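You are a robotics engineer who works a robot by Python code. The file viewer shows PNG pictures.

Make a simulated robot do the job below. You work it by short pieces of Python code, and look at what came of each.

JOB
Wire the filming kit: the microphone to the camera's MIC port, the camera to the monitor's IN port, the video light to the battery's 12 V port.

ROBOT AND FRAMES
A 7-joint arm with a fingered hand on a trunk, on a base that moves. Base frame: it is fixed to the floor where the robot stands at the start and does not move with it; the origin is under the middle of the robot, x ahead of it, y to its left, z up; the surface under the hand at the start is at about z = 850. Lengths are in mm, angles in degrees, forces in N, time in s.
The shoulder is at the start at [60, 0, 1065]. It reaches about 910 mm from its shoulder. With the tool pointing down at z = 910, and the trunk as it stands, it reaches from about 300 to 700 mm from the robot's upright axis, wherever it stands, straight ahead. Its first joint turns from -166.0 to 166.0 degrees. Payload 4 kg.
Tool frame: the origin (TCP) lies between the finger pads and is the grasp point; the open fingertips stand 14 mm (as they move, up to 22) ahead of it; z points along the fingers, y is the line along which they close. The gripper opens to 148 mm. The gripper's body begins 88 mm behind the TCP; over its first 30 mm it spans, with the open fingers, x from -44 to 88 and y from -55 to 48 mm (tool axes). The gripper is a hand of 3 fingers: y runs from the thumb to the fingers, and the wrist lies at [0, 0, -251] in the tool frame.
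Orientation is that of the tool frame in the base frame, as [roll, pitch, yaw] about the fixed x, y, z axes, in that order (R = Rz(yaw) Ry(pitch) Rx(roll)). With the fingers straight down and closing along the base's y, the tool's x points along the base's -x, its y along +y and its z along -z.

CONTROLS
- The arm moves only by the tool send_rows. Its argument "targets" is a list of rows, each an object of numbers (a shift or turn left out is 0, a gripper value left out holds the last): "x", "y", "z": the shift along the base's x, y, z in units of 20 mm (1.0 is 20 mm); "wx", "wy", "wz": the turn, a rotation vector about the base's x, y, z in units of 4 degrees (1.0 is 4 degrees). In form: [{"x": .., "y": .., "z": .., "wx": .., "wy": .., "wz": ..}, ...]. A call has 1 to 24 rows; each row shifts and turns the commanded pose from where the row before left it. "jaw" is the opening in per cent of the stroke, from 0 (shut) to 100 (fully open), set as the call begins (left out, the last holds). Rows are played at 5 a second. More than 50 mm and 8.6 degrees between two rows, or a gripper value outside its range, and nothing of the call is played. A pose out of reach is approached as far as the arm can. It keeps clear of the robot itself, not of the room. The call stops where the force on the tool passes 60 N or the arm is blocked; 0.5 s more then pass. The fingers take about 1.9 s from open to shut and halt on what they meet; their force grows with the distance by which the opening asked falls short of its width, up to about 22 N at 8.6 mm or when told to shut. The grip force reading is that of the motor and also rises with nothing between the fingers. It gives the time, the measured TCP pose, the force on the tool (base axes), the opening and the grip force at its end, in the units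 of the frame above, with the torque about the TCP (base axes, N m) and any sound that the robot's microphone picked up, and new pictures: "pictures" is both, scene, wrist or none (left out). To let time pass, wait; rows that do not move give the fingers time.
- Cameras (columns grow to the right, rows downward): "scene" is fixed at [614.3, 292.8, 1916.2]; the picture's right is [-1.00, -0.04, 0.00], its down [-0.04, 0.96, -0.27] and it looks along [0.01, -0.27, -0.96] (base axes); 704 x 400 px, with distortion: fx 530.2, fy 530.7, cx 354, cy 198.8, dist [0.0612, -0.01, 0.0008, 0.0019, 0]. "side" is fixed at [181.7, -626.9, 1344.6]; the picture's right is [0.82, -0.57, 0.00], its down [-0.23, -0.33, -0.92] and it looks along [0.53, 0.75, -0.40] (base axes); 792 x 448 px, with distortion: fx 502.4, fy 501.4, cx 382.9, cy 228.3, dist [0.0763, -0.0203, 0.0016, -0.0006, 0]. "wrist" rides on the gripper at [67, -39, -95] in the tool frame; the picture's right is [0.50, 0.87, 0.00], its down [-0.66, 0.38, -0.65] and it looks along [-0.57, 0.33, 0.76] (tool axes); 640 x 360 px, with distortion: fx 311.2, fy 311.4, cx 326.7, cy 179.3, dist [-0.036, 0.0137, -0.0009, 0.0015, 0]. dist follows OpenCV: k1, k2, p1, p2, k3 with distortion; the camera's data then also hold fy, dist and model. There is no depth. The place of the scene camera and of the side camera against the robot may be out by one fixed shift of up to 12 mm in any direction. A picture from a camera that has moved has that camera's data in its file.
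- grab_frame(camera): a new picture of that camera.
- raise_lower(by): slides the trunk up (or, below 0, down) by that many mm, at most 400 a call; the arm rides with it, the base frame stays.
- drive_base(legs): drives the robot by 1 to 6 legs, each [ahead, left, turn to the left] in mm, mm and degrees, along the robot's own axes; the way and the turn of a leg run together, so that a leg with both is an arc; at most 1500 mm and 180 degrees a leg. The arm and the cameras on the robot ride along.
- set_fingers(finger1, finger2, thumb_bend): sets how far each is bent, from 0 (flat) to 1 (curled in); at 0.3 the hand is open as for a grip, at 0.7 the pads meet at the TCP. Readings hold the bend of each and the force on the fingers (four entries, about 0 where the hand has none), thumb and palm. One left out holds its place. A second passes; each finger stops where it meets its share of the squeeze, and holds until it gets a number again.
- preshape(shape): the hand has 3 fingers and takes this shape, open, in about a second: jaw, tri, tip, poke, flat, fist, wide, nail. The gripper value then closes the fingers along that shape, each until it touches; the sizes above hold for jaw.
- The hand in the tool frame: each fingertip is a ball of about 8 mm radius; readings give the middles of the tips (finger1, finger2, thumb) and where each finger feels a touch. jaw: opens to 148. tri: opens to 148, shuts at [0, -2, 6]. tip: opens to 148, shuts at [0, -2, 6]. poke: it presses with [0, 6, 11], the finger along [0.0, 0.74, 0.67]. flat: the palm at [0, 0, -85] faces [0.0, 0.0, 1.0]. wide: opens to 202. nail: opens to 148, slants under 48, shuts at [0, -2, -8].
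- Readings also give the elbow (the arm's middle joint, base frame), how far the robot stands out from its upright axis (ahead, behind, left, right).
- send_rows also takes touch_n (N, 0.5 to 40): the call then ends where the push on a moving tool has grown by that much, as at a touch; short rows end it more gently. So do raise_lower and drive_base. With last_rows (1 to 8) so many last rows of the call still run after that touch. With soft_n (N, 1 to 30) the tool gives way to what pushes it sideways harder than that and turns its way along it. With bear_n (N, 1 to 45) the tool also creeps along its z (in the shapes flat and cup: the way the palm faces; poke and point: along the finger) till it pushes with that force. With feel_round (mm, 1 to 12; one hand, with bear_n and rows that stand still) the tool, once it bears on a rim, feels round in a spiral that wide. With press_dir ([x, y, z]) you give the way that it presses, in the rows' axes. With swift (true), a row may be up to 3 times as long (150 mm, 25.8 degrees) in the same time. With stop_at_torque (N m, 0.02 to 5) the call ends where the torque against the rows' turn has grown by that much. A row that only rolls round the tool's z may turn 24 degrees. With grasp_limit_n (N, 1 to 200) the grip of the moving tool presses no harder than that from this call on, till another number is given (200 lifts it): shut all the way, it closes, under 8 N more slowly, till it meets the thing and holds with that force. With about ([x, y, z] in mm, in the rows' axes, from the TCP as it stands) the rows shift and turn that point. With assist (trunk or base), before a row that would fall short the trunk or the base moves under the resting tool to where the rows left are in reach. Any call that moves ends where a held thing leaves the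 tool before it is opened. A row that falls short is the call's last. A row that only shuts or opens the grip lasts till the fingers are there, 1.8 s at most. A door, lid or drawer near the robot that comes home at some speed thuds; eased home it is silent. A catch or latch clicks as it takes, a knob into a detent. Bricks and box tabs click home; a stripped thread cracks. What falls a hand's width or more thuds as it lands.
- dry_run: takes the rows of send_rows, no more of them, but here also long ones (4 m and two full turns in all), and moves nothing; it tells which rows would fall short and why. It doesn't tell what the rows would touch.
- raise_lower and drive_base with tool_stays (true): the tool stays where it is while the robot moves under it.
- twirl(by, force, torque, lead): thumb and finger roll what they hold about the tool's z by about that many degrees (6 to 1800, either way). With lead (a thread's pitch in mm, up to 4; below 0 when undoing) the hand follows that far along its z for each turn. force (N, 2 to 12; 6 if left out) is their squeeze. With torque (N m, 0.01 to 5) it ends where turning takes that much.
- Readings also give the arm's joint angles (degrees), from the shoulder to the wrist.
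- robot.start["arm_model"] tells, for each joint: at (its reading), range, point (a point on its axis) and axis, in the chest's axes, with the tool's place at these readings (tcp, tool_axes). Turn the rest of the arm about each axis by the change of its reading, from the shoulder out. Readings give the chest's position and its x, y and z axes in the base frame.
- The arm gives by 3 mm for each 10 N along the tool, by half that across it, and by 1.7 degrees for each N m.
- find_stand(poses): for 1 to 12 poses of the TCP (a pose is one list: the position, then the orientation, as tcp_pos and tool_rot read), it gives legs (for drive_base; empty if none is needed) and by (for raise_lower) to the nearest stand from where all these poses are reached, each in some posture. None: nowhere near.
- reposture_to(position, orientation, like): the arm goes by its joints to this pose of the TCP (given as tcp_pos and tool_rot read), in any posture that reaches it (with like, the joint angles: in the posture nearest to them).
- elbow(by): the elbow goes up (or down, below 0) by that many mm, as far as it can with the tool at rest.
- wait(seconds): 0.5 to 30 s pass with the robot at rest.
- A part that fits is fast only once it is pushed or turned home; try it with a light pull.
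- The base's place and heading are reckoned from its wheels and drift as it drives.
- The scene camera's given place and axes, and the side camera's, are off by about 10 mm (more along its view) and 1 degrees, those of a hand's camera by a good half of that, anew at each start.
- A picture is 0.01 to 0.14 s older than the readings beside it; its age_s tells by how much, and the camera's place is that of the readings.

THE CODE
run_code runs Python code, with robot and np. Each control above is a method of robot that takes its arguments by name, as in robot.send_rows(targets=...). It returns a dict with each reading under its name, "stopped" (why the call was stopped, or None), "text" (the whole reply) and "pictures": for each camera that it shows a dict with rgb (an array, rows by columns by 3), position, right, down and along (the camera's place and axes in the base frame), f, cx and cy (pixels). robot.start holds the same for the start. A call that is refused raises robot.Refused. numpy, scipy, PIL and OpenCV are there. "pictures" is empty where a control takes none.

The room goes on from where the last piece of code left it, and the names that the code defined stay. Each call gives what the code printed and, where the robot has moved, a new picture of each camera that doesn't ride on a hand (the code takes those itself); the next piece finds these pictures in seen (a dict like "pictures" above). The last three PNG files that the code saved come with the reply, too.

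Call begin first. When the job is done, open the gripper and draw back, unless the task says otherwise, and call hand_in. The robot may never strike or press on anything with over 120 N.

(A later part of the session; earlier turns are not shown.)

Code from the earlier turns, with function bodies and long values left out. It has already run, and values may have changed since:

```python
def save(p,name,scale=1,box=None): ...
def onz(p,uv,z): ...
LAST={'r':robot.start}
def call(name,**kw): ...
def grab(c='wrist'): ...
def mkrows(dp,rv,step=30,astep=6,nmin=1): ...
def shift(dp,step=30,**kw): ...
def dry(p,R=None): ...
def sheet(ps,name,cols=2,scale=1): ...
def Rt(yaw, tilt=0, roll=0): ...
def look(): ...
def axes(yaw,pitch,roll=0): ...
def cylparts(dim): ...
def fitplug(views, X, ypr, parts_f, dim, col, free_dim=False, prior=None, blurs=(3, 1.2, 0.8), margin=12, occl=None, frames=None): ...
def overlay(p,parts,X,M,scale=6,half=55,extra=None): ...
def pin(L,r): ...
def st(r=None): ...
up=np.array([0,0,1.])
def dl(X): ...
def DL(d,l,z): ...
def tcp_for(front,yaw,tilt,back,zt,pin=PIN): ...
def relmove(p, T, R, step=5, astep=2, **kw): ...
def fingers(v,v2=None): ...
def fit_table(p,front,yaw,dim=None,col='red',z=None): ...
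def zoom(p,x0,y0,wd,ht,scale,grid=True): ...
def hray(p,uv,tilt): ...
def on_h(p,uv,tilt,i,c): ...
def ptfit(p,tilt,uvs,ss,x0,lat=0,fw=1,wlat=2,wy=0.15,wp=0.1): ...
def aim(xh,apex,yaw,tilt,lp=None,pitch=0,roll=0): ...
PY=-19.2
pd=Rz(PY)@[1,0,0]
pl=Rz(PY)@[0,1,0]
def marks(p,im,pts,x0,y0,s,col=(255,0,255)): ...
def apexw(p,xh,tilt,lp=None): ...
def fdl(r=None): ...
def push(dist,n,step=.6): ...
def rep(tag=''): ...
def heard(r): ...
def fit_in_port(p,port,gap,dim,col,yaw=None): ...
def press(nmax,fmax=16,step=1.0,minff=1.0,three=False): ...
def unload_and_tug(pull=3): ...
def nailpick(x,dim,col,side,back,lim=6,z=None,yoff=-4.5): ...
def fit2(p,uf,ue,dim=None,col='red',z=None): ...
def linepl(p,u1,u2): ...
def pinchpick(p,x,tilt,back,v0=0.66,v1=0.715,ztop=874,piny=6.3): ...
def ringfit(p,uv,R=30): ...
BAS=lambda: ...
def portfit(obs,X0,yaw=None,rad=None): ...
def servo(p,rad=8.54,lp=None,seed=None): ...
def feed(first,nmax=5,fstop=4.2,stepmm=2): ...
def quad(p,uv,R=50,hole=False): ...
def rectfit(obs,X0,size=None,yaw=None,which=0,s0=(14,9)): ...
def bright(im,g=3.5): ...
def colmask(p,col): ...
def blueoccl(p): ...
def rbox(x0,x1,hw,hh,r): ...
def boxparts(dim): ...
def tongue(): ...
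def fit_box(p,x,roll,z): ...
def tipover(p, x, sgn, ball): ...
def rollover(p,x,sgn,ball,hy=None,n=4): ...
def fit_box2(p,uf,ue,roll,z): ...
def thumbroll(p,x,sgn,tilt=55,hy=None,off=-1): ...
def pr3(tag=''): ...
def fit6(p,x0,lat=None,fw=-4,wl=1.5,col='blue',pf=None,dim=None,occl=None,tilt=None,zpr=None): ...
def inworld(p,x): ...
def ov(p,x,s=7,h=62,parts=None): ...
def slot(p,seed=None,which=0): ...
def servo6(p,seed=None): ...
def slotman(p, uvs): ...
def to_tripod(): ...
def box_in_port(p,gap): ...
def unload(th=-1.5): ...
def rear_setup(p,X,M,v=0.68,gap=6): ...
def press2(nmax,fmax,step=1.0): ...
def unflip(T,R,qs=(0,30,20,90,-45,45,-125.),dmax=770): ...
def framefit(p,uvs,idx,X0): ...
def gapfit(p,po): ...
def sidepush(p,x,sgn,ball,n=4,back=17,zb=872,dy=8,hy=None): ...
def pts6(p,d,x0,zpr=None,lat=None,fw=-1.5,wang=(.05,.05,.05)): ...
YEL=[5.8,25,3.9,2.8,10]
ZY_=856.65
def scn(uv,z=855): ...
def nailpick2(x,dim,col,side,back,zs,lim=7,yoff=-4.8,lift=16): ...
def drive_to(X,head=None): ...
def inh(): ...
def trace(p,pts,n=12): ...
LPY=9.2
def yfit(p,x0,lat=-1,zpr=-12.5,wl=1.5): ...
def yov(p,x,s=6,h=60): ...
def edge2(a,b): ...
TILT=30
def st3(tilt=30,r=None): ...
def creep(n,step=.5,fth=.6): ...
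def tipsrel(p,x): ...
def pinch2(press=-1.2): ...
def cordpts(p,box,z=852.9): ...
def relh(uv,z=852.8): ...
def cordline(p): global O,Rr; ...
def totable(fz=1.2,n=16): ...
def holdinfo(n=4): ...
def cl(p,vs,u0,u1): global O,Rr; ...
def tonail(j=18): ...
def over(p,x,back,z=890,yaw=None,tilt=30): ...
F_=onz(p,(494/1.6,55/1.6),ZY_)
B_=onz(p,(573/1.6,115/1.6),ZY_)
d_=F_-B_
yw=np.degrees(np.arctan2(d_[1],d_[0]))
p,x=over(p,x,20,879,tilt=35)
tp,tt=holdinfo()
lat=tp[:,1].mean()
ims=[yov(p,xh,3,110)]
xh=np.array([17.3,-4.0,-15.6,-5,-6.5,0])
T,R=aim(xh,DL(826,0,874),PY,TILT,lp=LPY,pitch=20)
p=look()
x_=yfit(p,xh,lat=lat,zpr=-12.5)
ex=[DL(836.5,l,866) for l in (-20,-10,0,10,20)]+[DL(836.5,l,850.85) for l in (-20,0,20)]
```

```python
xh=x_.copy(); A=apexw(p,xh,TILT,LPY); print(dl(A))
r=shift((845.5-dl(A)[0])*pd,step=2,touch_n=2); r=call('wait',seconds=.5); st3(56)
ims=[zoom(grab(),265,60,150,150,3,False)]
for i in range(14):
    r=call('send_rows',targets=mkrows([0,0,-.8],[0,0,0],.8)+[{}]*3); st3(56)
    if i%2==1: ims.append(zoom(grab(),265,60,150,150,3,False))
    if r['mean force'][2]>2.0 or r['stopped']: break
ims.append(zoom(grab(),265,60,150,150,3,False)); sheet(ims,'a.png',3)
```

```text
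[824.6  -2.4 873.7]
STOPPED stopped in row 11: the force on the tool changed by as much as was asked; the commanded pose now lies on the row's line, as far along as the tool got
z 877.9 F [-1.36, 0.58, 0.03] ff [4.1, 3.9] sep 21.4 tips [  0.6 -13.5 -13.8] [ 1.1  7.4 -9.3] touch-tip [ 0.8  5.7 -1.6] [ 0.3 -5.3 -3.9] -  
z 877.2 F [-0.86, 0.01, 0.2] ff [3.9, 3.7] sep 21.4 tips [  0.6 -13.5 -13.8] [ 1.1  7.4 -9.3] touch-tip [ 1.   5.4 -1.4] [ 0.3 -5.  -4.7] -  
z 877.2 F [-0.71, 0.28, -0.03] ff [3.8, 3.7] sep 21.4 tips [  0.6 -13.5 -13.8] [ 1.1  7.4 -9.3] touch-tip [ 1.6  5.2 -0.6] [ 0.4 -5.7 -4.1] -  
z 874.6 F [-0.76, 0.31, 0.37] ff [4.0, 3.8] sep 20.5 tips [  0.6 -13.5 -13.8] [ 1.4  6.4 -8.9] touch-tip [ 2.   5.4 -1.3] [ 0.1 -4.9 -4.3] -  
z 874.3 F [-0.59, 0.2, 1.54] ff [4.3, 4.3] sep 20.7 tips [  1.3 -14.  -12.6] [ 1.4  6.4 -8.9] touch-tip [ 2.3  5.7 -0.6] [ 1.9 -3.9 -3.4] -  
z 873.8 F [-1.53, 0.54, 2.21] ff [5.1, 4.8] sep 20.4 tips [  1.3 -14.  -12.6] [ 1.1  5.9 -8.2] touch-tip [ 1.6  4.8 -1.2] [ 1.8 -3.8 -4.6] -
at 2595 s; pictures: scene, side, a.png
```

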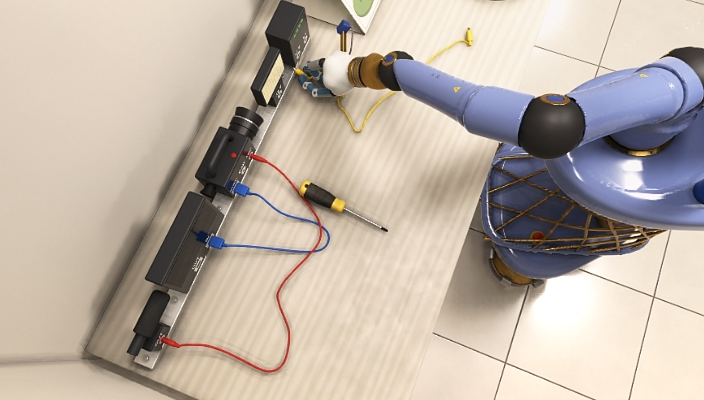

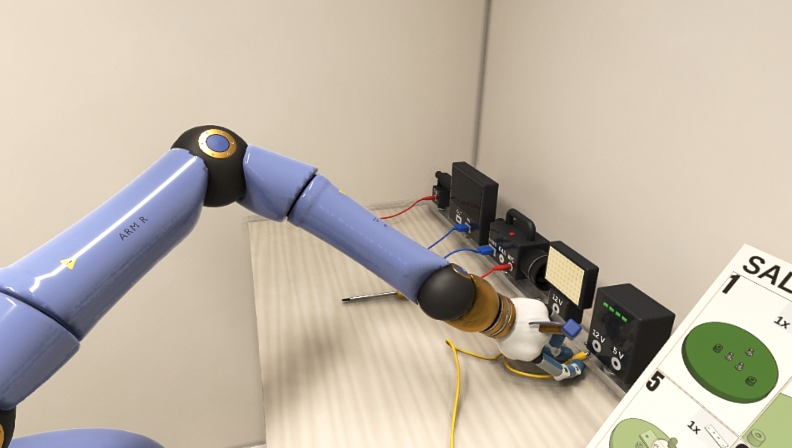

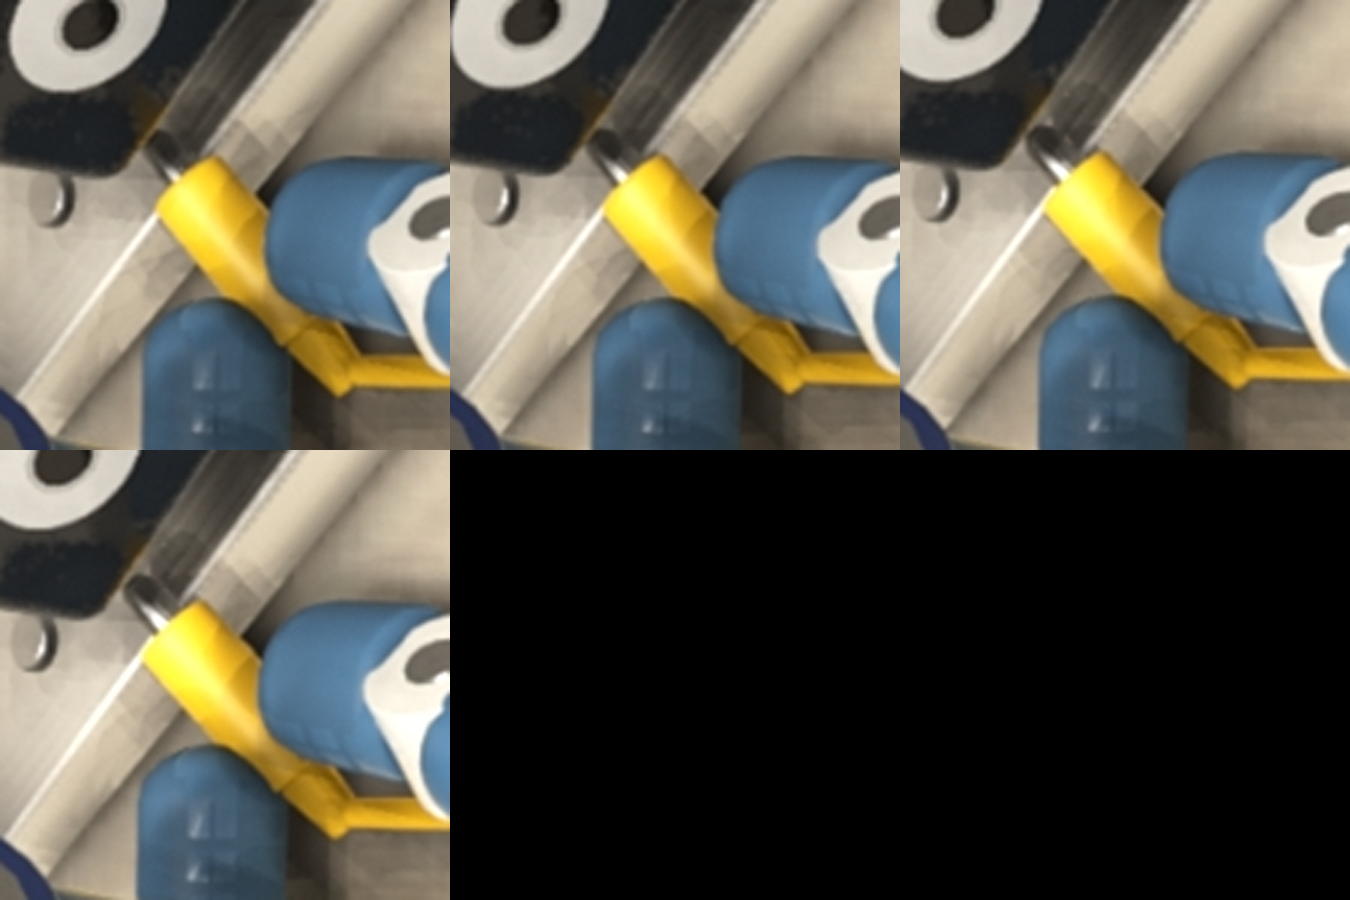

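```python
r=shift(-0.8*pd,step=.8)
ims=[zoom(grab(),265,60,150,150,3,False)]
r=fingers(0.668); st3(56); ims.append(zoom(grab(),265,60,150,150,3,False))
r=call('wait',seconds=1); st3(56); p=look(); ims.append(zoom(p,265,60,150,150,3,False))
sheet(ims,'a.png',3); save(grab('side'),'c.png',8,box=(530,320,640,400))
```

```text
z 873.5 F [-0.24, -0.35, 0.26] ff [0.1, 0.1] sep 26.4 tips [  1.4 -13.6  -9.2] [  0.7  12.8 -10.2]  
z 873.5 F [-0.31, 0.13, 0.05] ff [0.1, 0.1] sep 26.4 tips [  1.4 -13.6  -9.2] [  0.7  12.8 -10.2]
at 2598 s; pictures: scene, side, a.png, c.png
```

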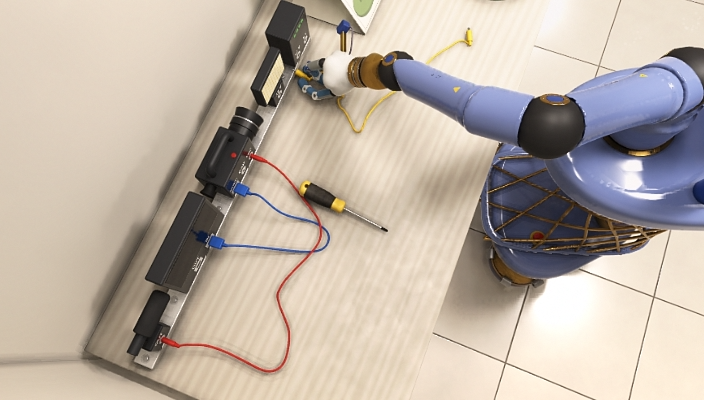

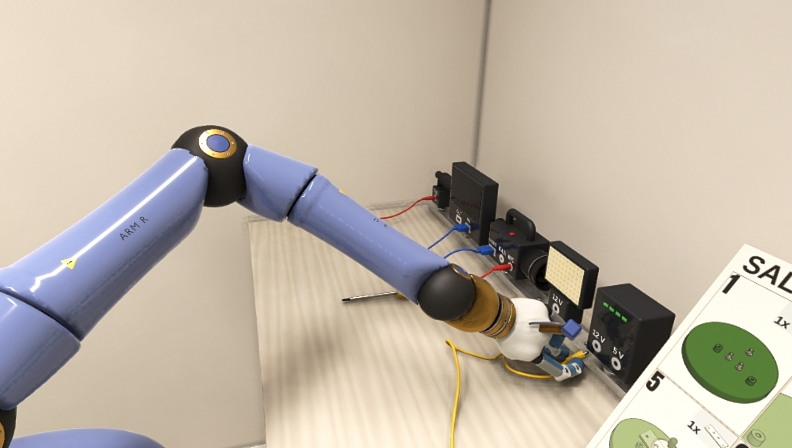

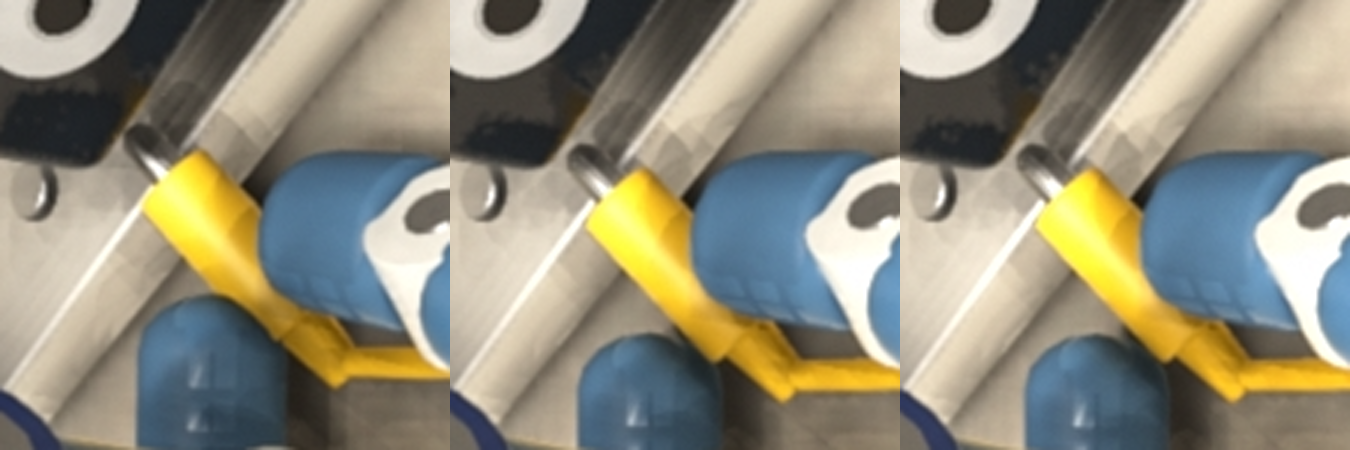

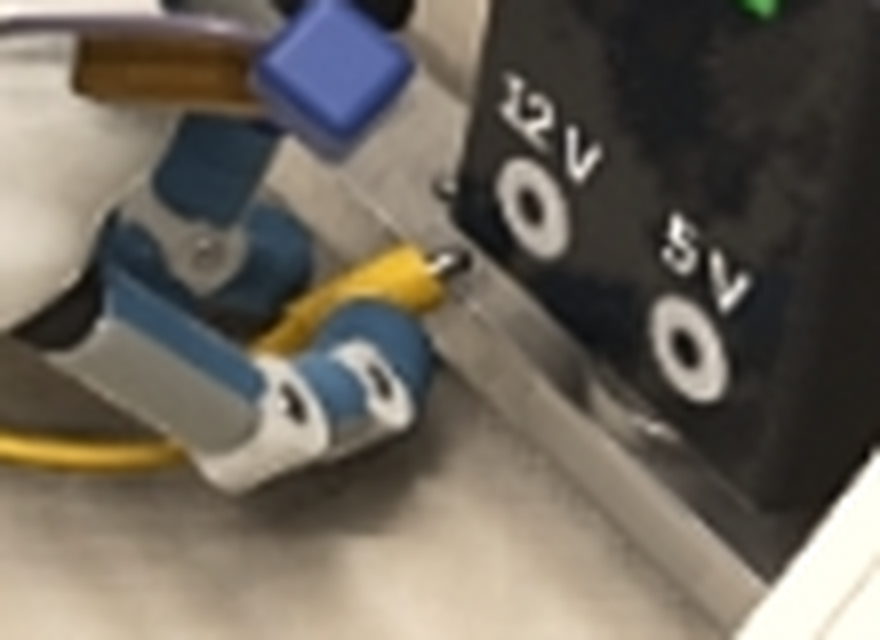

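```python
def ladderfit(p,xh0):
    X,M,e=inworld(p,xh0)
    def prior(x):
        a=axes(x[3],x[4])[:,0]; tail=x[:3]-35*a
        return np.array([(tail[2]-(850.6+2.6))*3,(x[4]-23.5)*.5])
    x,_=fitplug([p],X,[e[0],23],cylparts,YEL,'yellow',prior=prior,blurs=(2,1,.8)); return x
x=ladderfit(p,xh); print(x,dl(x[:3]))
def tipsrel3(p,x):
    tp=np.array(LAST['r']['fingertips']); tw=p['tcpc']+tp@p['Rc'].T
    return ((tw[:2]-x[:3])@axes(x[3],x[4])).round(1)
print(tipsrel3(p,x))
xq=yfit(p,xh,lat=None,zpr=-14,wl=.3); print(xq,inworld(p,xq)[0],inworld(p,xq)[2])
save(overlay(p,cylparts(YEL)+pin(LPY,2.75),x[:3],axes(*x[3:5]),6,75),'a.png')
```

```text
[ 786.5 -277.9  870.1  -21.7   27.5] [834.1   0.6 870.1]
[[-17.6 -10.8   4.7]
 [-21.8  15.3   4.5]]
[ 15.3  -5.5 -12.4  -1.4  -7.4   0. ] [ 785.4 -278.   870.6] [-15.9  19.   -1.8]
at 2598 s; pictures: a.png
```

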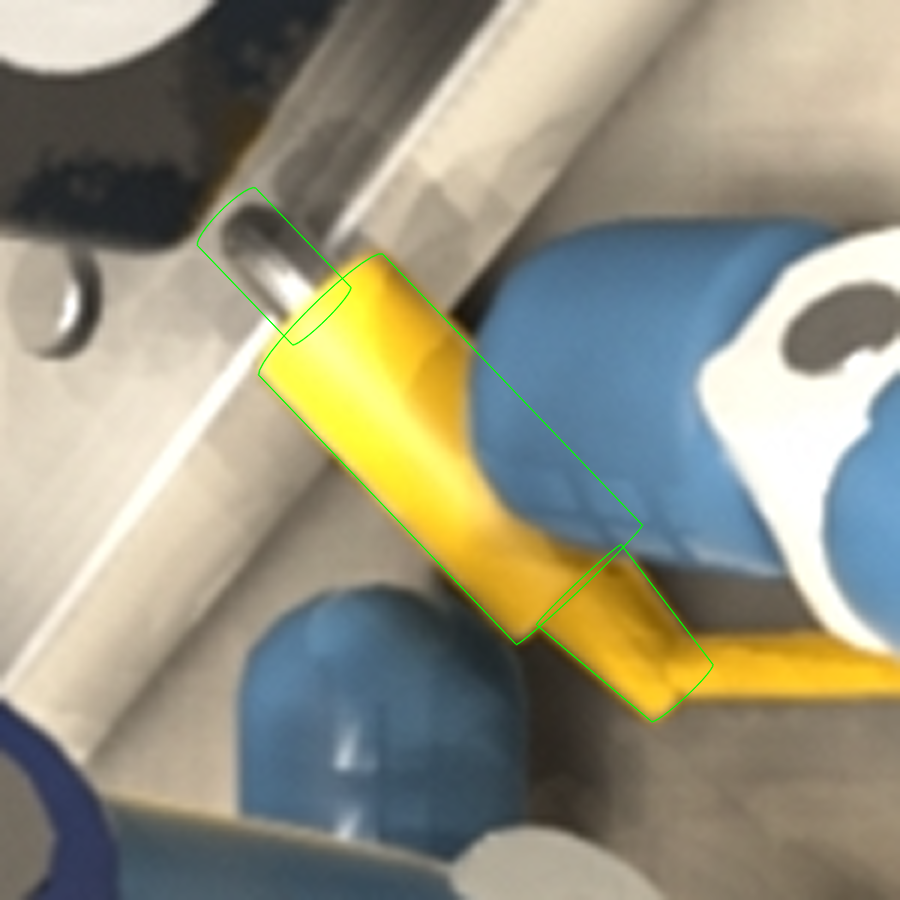

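```python
r=fingers(0.66)
R=Rt(-20.5,57.5); T=p['tcpc']+2.5*pd-1.2*pl+[0,0,-2]
r=relmove(p,T,R,step=1.5,astep=1.5); r=call('wait',seconds=.5); st3(57.5)
r=totable(.7,8); p=look(); x=ladderfit(p,xq); print(x,tipsrel3(p,x))
save(overlay(p,cylparts(YEL)+pin(LPY,2.75),x[:3],axes(*x[3:5]),6,75),'a.png')
```

```text
z 870.8 F [-0.25, -0.08, 0.21] ff [0.2, 0.1] sep 26.4 tips [  1.6 -13.6  -9.2] [  1.   12.8 -10.2]  
z 867.8 F [-0.68, -0.1, 2.31] ff [2.1, 2.3] sep 25.6 tips [ -4.1 -12.8  -9.3] [-3.9 12.8 -9.5] touch-tip [-1.9  0.1 -5.6] [-1.9  0.5 -5.6] -  
[ 785.  -278.1  869.9  -22.6   27.4] [[-19.3 -10.9  -2.7]
 [-20.   14.7  -2.4]]
at 2608 s; pictures: scene, side, a.png
```

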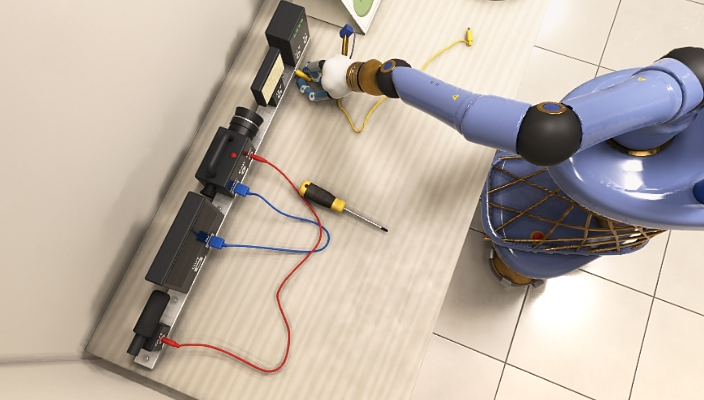

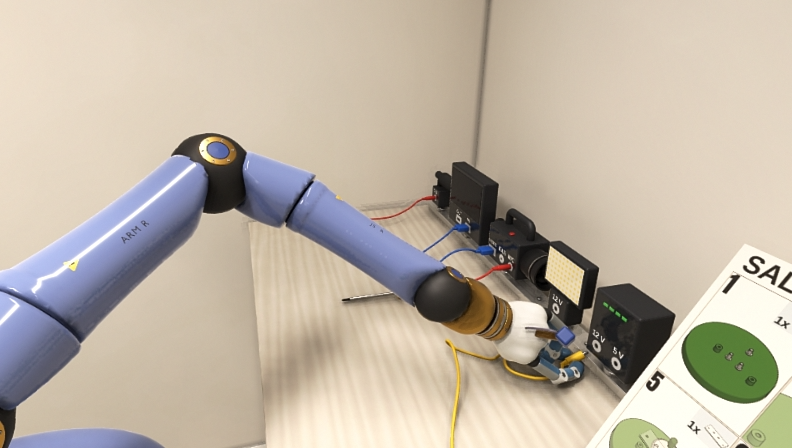

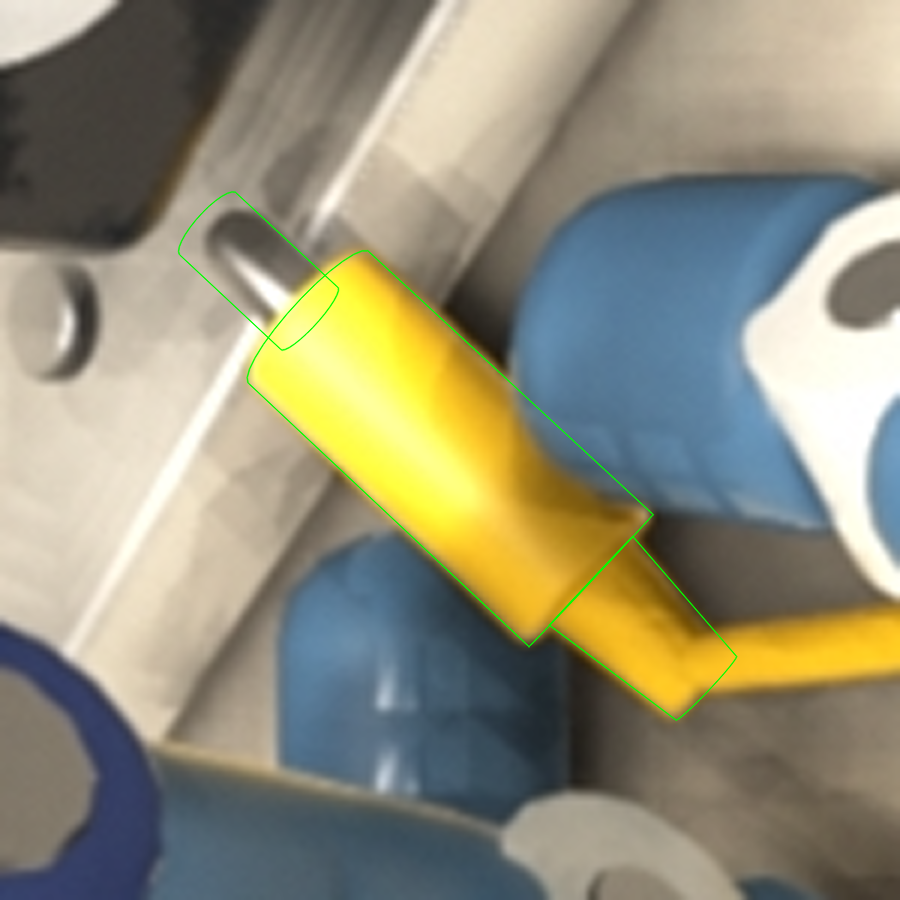

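```python
r=shift([0,0,1.0]+0.7*pd); r=call('wait',seconds=.5); st3(57.5)
r=fingers(0.692); st3(32); r=call('wait',seconds=.5); st3(32)
r=shift([0,0,5],step=1); r=shift(-14*pd+5*up,step=2); r=call('wait',seconds=.5); st3(32)
tp,tt=holdinfo(5); lat=tt[:,1].mean(); print(lat,tt[:,2].mean())
p=look(); xh=yfit(p,np.array([17,lat,-10,0,-3,0.]),lat=lat,zpr=tt[:,2].mean()); print(xh)
save(yov(p,xh,6,75),'a.png')
```

```text
z 869.4 F [-1.17, -0.53, 3.05] ff [2.3, 2.0] sep 26.2 tips [  0.6 -12.7 -10.7] [  1.4  13.5 -10.3] touch-tip [-0.4  0.5 -5.7] [ 0.4 -1.2 -5.8] -  
z 868.2 F [-0.92, 0.3, 0.65] ff [4.1, 4.1] sep 21.7 tips [  0.  -12.1  -8. ] [-0.2  9.6 -9.2] touch-tip [-0.3  5.4 -1.4] [ 0.3 -4.3 -0.1] -  
z 868.3 F [0.26, 0.58, -0.36] ff [3.2, 2.6] sep 21.8 tips [ -1.7 -11.8 -10.3] [-1.3  9.9 -8. ] touch-tip [-1.2  2.5 -0.7] [-0.5 -4.9 -0.5] -  
STOPPED stopped in row 6: the held thing left the tool; the commanded pose is now the measured one
z 875.4 F [-0.13, 0.12, -0.28] ff [0.1, 0.1] sep 16.9 tips [-1.1 -8.9 -7.5] [-1.   8.  -7.2]  
numpy/_core/fromnumeric.py:3860: RuntimeWarning: Mean of empty slice.
  return _methods._mean(a, axis=axis, dtype=dtype,
numpy/_core/_methods.py:144: RuntimeWarning: invalid value encountered in scalar divide
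  ret = ret.dtype.type(ret / rcount)
Traceback (most recent call last):
  File "code353", line 5, in <module>
    tp,tt=holdinfo(5); lat=tt[:,1].mean(); print(lat,tt[:,2].mean())
          ~~~~~~~~^^^
  File "code334", line 13, in holdinfo
    tt=np.mean(tt,0); tp=np.mean(tp,0); print('tips',tp.round(1).tolist(),'touch',tt.round(1).tolist(),'diff',(tt-tp).round(1).tolist(),'gap',(tt[1,1]-tt[0,1]).round(1),'ff',r['finger forces'][:2]); return tp,tt
                                                                                                                                               ~~^^^^^
IndexError: invalid index to scalar variable.
at 2619 s; pictures: scene, side
```

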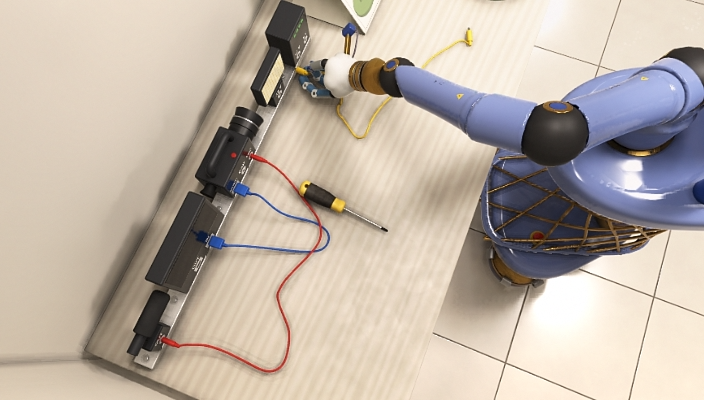

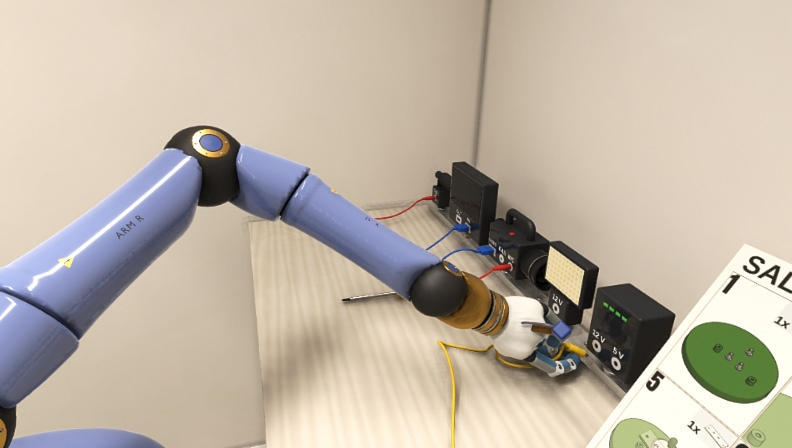

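```python
p=look(); save(p,'a.png',1.6); save(grab('side'),'c.png',8,box=(510,310,620,390)); st()
```

```text
t 2619.0 tcp [762.9, -265.9, 877.5] F [0.08, 0.31, -0.1] T [0.01, -0.03, 0.0] ff [0.1, 0.2, 0.1, 0.0, 0.0, 0.0] tips [[8.9, 4.9, 5.8], [-8.0, 4.7, 5.6]] bend [0.69, 0.69, 1.0]
at 2619 s; pictures: a.png, c.png
```

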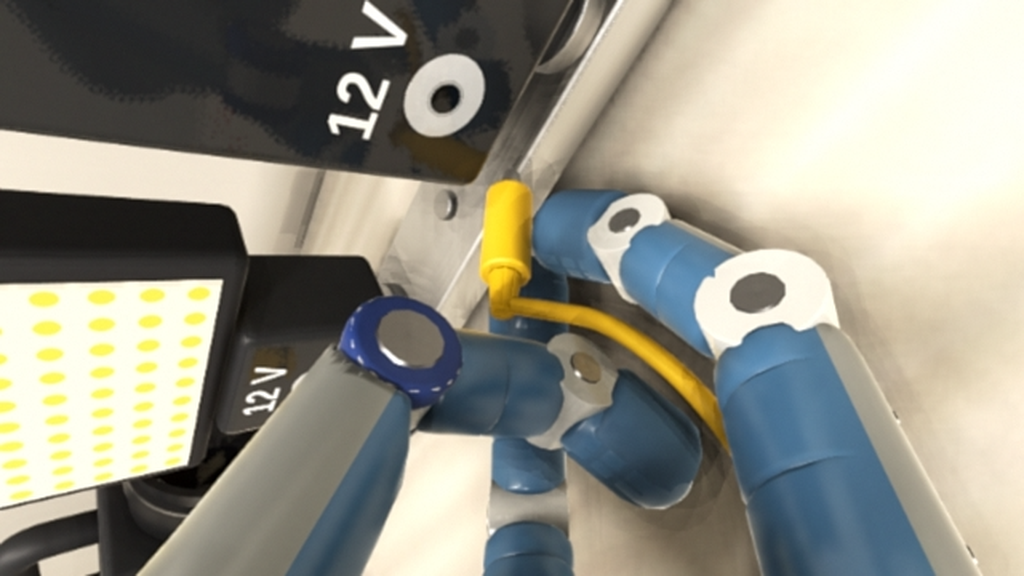

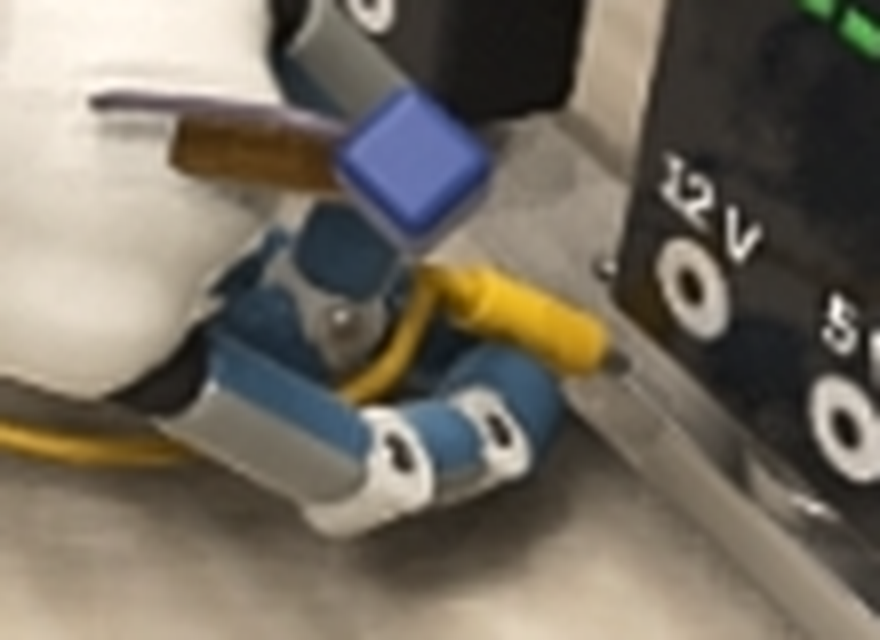

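```python
r=shift(6*pd-4*up,step=1); ims=[zoom(grab(),265,60,150,150,3,False)]
r=shift(3*pd-3.5*up,step=1,touch_n=1.5); ims.append(zoom(grab(),265,60,150,150,3,False)); st3(57.5)
for v in (0.675,0.66,0.63):
    r=fingers(v); ims.append(zoom(grab(),265,60,150,150,3,False))
st3(57.5); sheet(ims,'a.png',3)
```

```text
z 869.2 F [-0.2, -0.4, -0.3] ff [0.1, 0.1] sep 16.9 tips [ 2.3 -8.9 -7.2] [ 2.2  8.  -7. ]  
z 871.6 F [-0.16, 0.01, 1.35] ff [2.7, 1.3] sep 39.8 tips [ -1.4 -19.7 -12. ] [ -0.6  20.1 -12.5] touch-tip [ 0.6 -3.3 -9.4] [ 0.8  2.  -8.7] -
at 2626 s; pictures: scene, side, a.png
```

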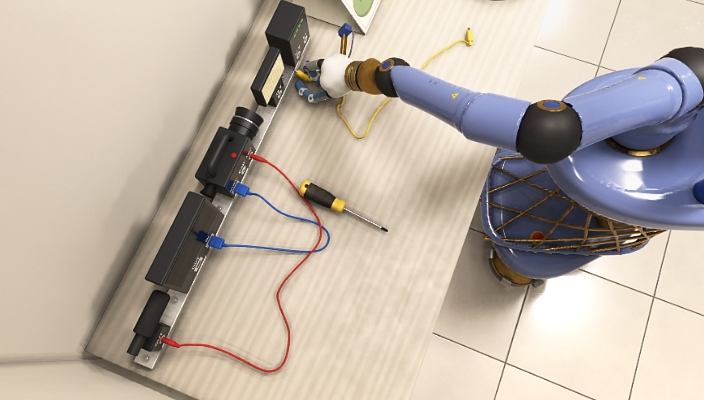

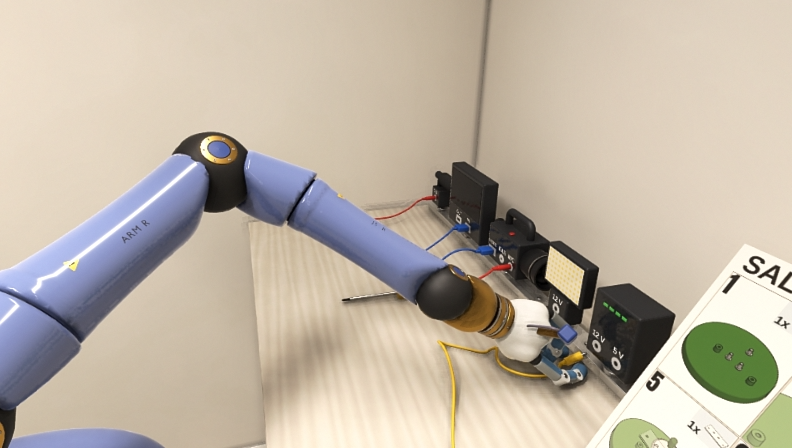

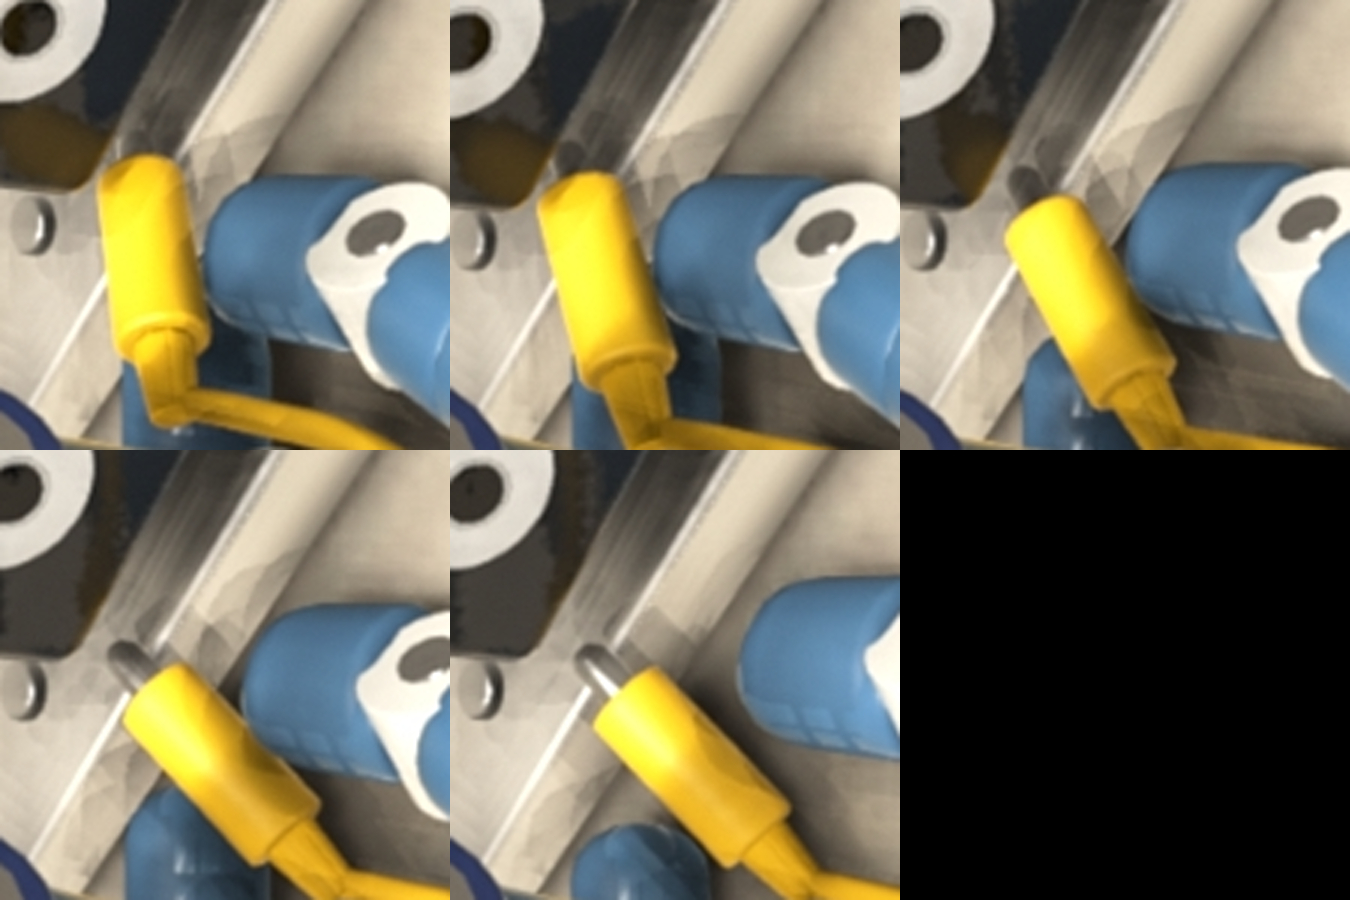

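```python
r=shift([0,0,1.5]); r=call('wait',seconds=.5); p=look()
x=ladderfit(p,np.array([13,3,-11,-2,-5,0.])); tr=tipsrel3(p,x); print(x,dl(x[:3]),tr)
save(overlay(p,cylparts(YEL)+pin(LPY,2.75),x[:3],axes(*x[3:5]),4,110),'a.png')
```

```text
[ 780.6 -279.   869.   -25.4   26.1] [828.9  -2.4 869. ] [[-13.9 -16.6  -4.1]
 [-17.   21.7  -3.3]]
at 2628 s; pictures: scene, side, a.png
```

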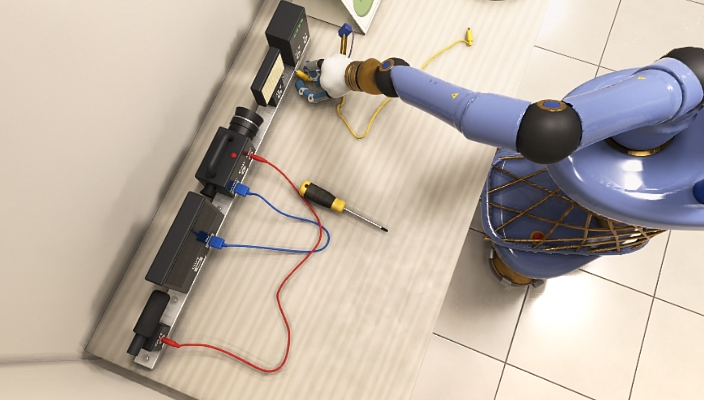

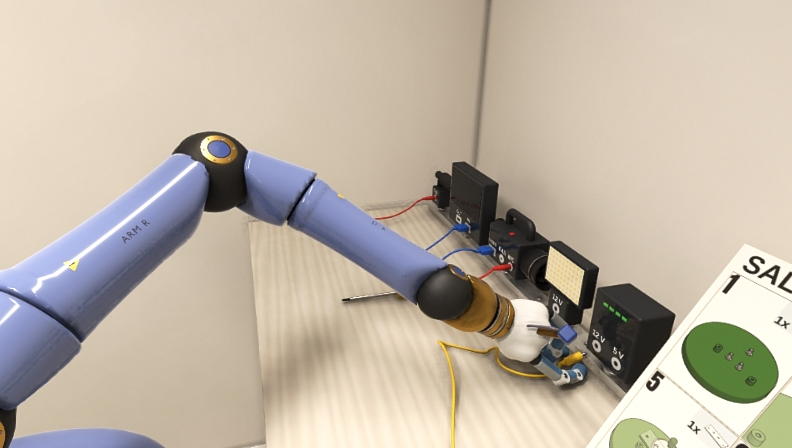

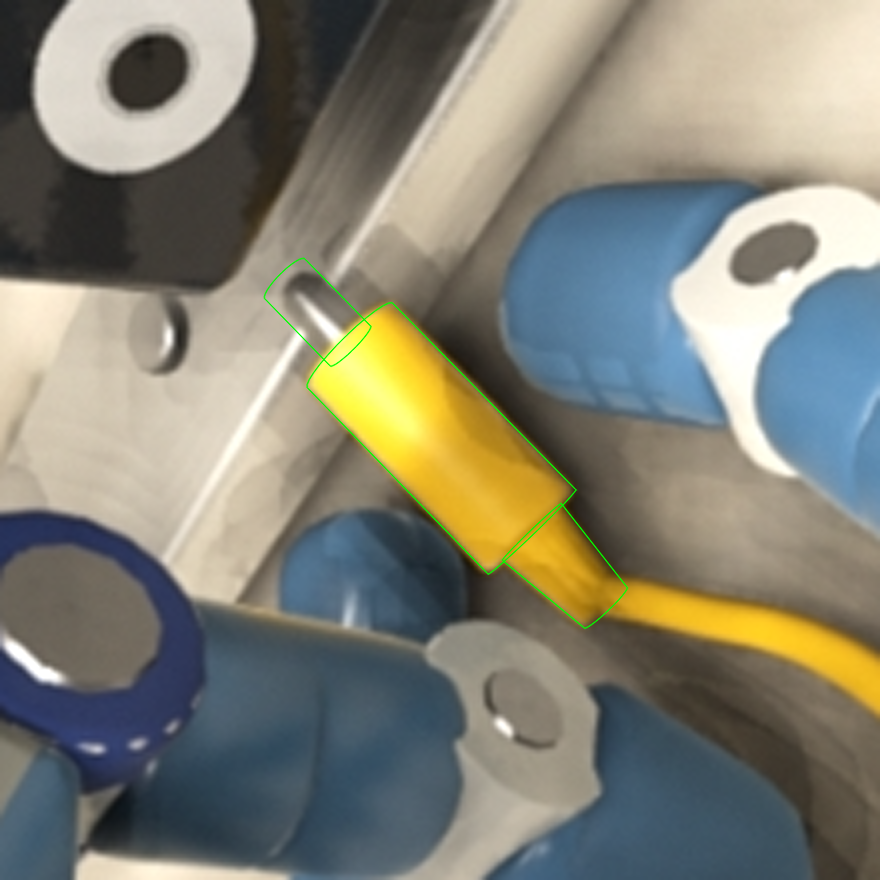

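```python
r=shift(-1.5*pl-2*pd); ims=[]
for v,dz in ((0.652,-2.0),(0.664,-1.0),(0.672,-.7),(0.68,-.6)):
    r=fingers(v); r=shift([0,0,dz],step=.7); r=call('wait',seconds=.5); st3(57.5); ims.append(zoom(grab(),265,60,150,150,3,False))
    if r['mean force'][2]>1.5: r=shift([0,0,.7])
sheet(ims,'a.png',2)
```

```text
z 869.3 F [0.11, 0.22, -0.13] ff [0.0, 0.1] sep 29.3 tips [ -0.4 -14.3 -11.4] [ -0.2  15.  -10.4]  
z 869.5 F [-0.13, -0.31, 0.56] ff [0.3, 0.2] sep 27.4 tips [  0.9 -12.9 -10.5] [ 0.4 14.5 -9.5] touch-tip [ 0.8  2.6 -2.6] - -  
z 868.8 F [0.07, -0.35, 0.78] ff [1.4, 3.2] sep 25.1 tips [ 0.9 -8.7 -9.4] [ 0.2 16.4 -9.6] touch-tip [1.6 5.9 1. ] [ 2.1 -1.7 -4.8] -  
z 868.5 F [-0.01, -0.25, 2.8] ff [5.8, 5.3] sep 23.2 tips [ 1.5 -8.9 -8.5] [ 2.1 14.3 -9.3] touch-tip [ 0.7  3.1 -2.2] [-0.8 -2.9 -1. ] -
at 2637 s; pictures: scene, side, a.png
```

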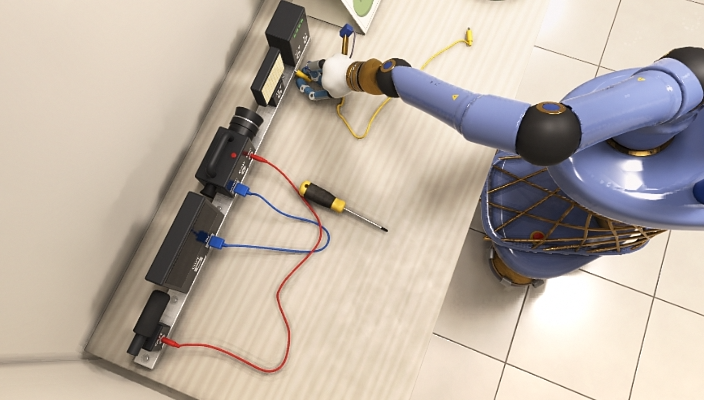

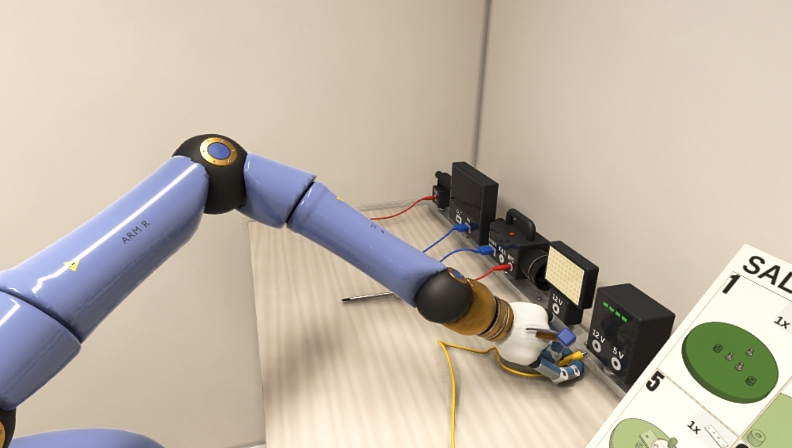

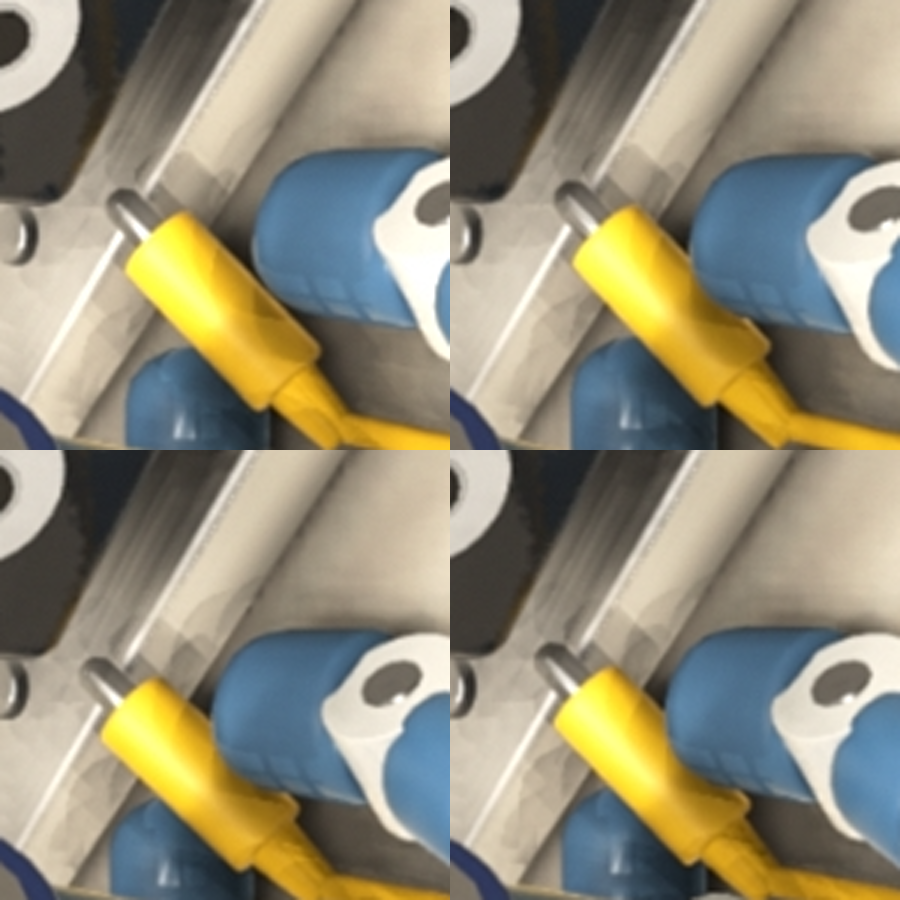

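```python
ims=[]
r=shift([0,0,2.0],step=1); r=call('wait',seconds=.5); st3(32); ims.append(zoom(grab(),265,60,150,150,3,False))
for k in range(3):
    r=shift(7.5*pl+1.0*pd,step=1.5); r=call('wait',seconds=.5); st3(32); ims.append(zoom(grab(),265,60,150,150,3,False))
sheet(ims,'a.png',2); p=look(); save(p,'b.png',1.5); print(dl(p['tcpc']))
```

```text
z 869.0 F [-0.04, 0.41, -0.36] ff [3.9, 4.2] sep 22.7 tips [-3.5 -8.4 -9.5] [-2.1 14.3 -9.3] touch-tip [0.7 6.6 0.9] [-1.5 -5.6 -0.4] -  
z 868.4 F [0.05, -0.08, -0.46] ff [4.0, 4.1] sep 22.7 tips [-3.5 -8.4 -9.5] [-2.1 14.3 -9.3] touch-tip [1.  5.4 0.7] [-1.6 -4.6  0.3] -  
z 869.7 F [0.19, 0.17, 0.05] ff [4.0, 4.0] sep 22.7 tips [-3.5 -8.4 -9.5] [-2.1 14.3 -9.3] touch-tip [0.5 5.6 1. ] [-1.2 -5.6 -0.3] -  
z 869.4 F [-0.31, 0.35, 0.27] ff [4.0, 4.0] sep 22.6 tips [-3.5 -8.3 -9.4] [-2.1 14.3 -9.3] touch-tip [0.7 5.6 0.8] [-1.3 -5.8  0.2] -  
[818.8  24.9 869.4]
at 2644 s; pictures: scene, side, a.png, b.png
```

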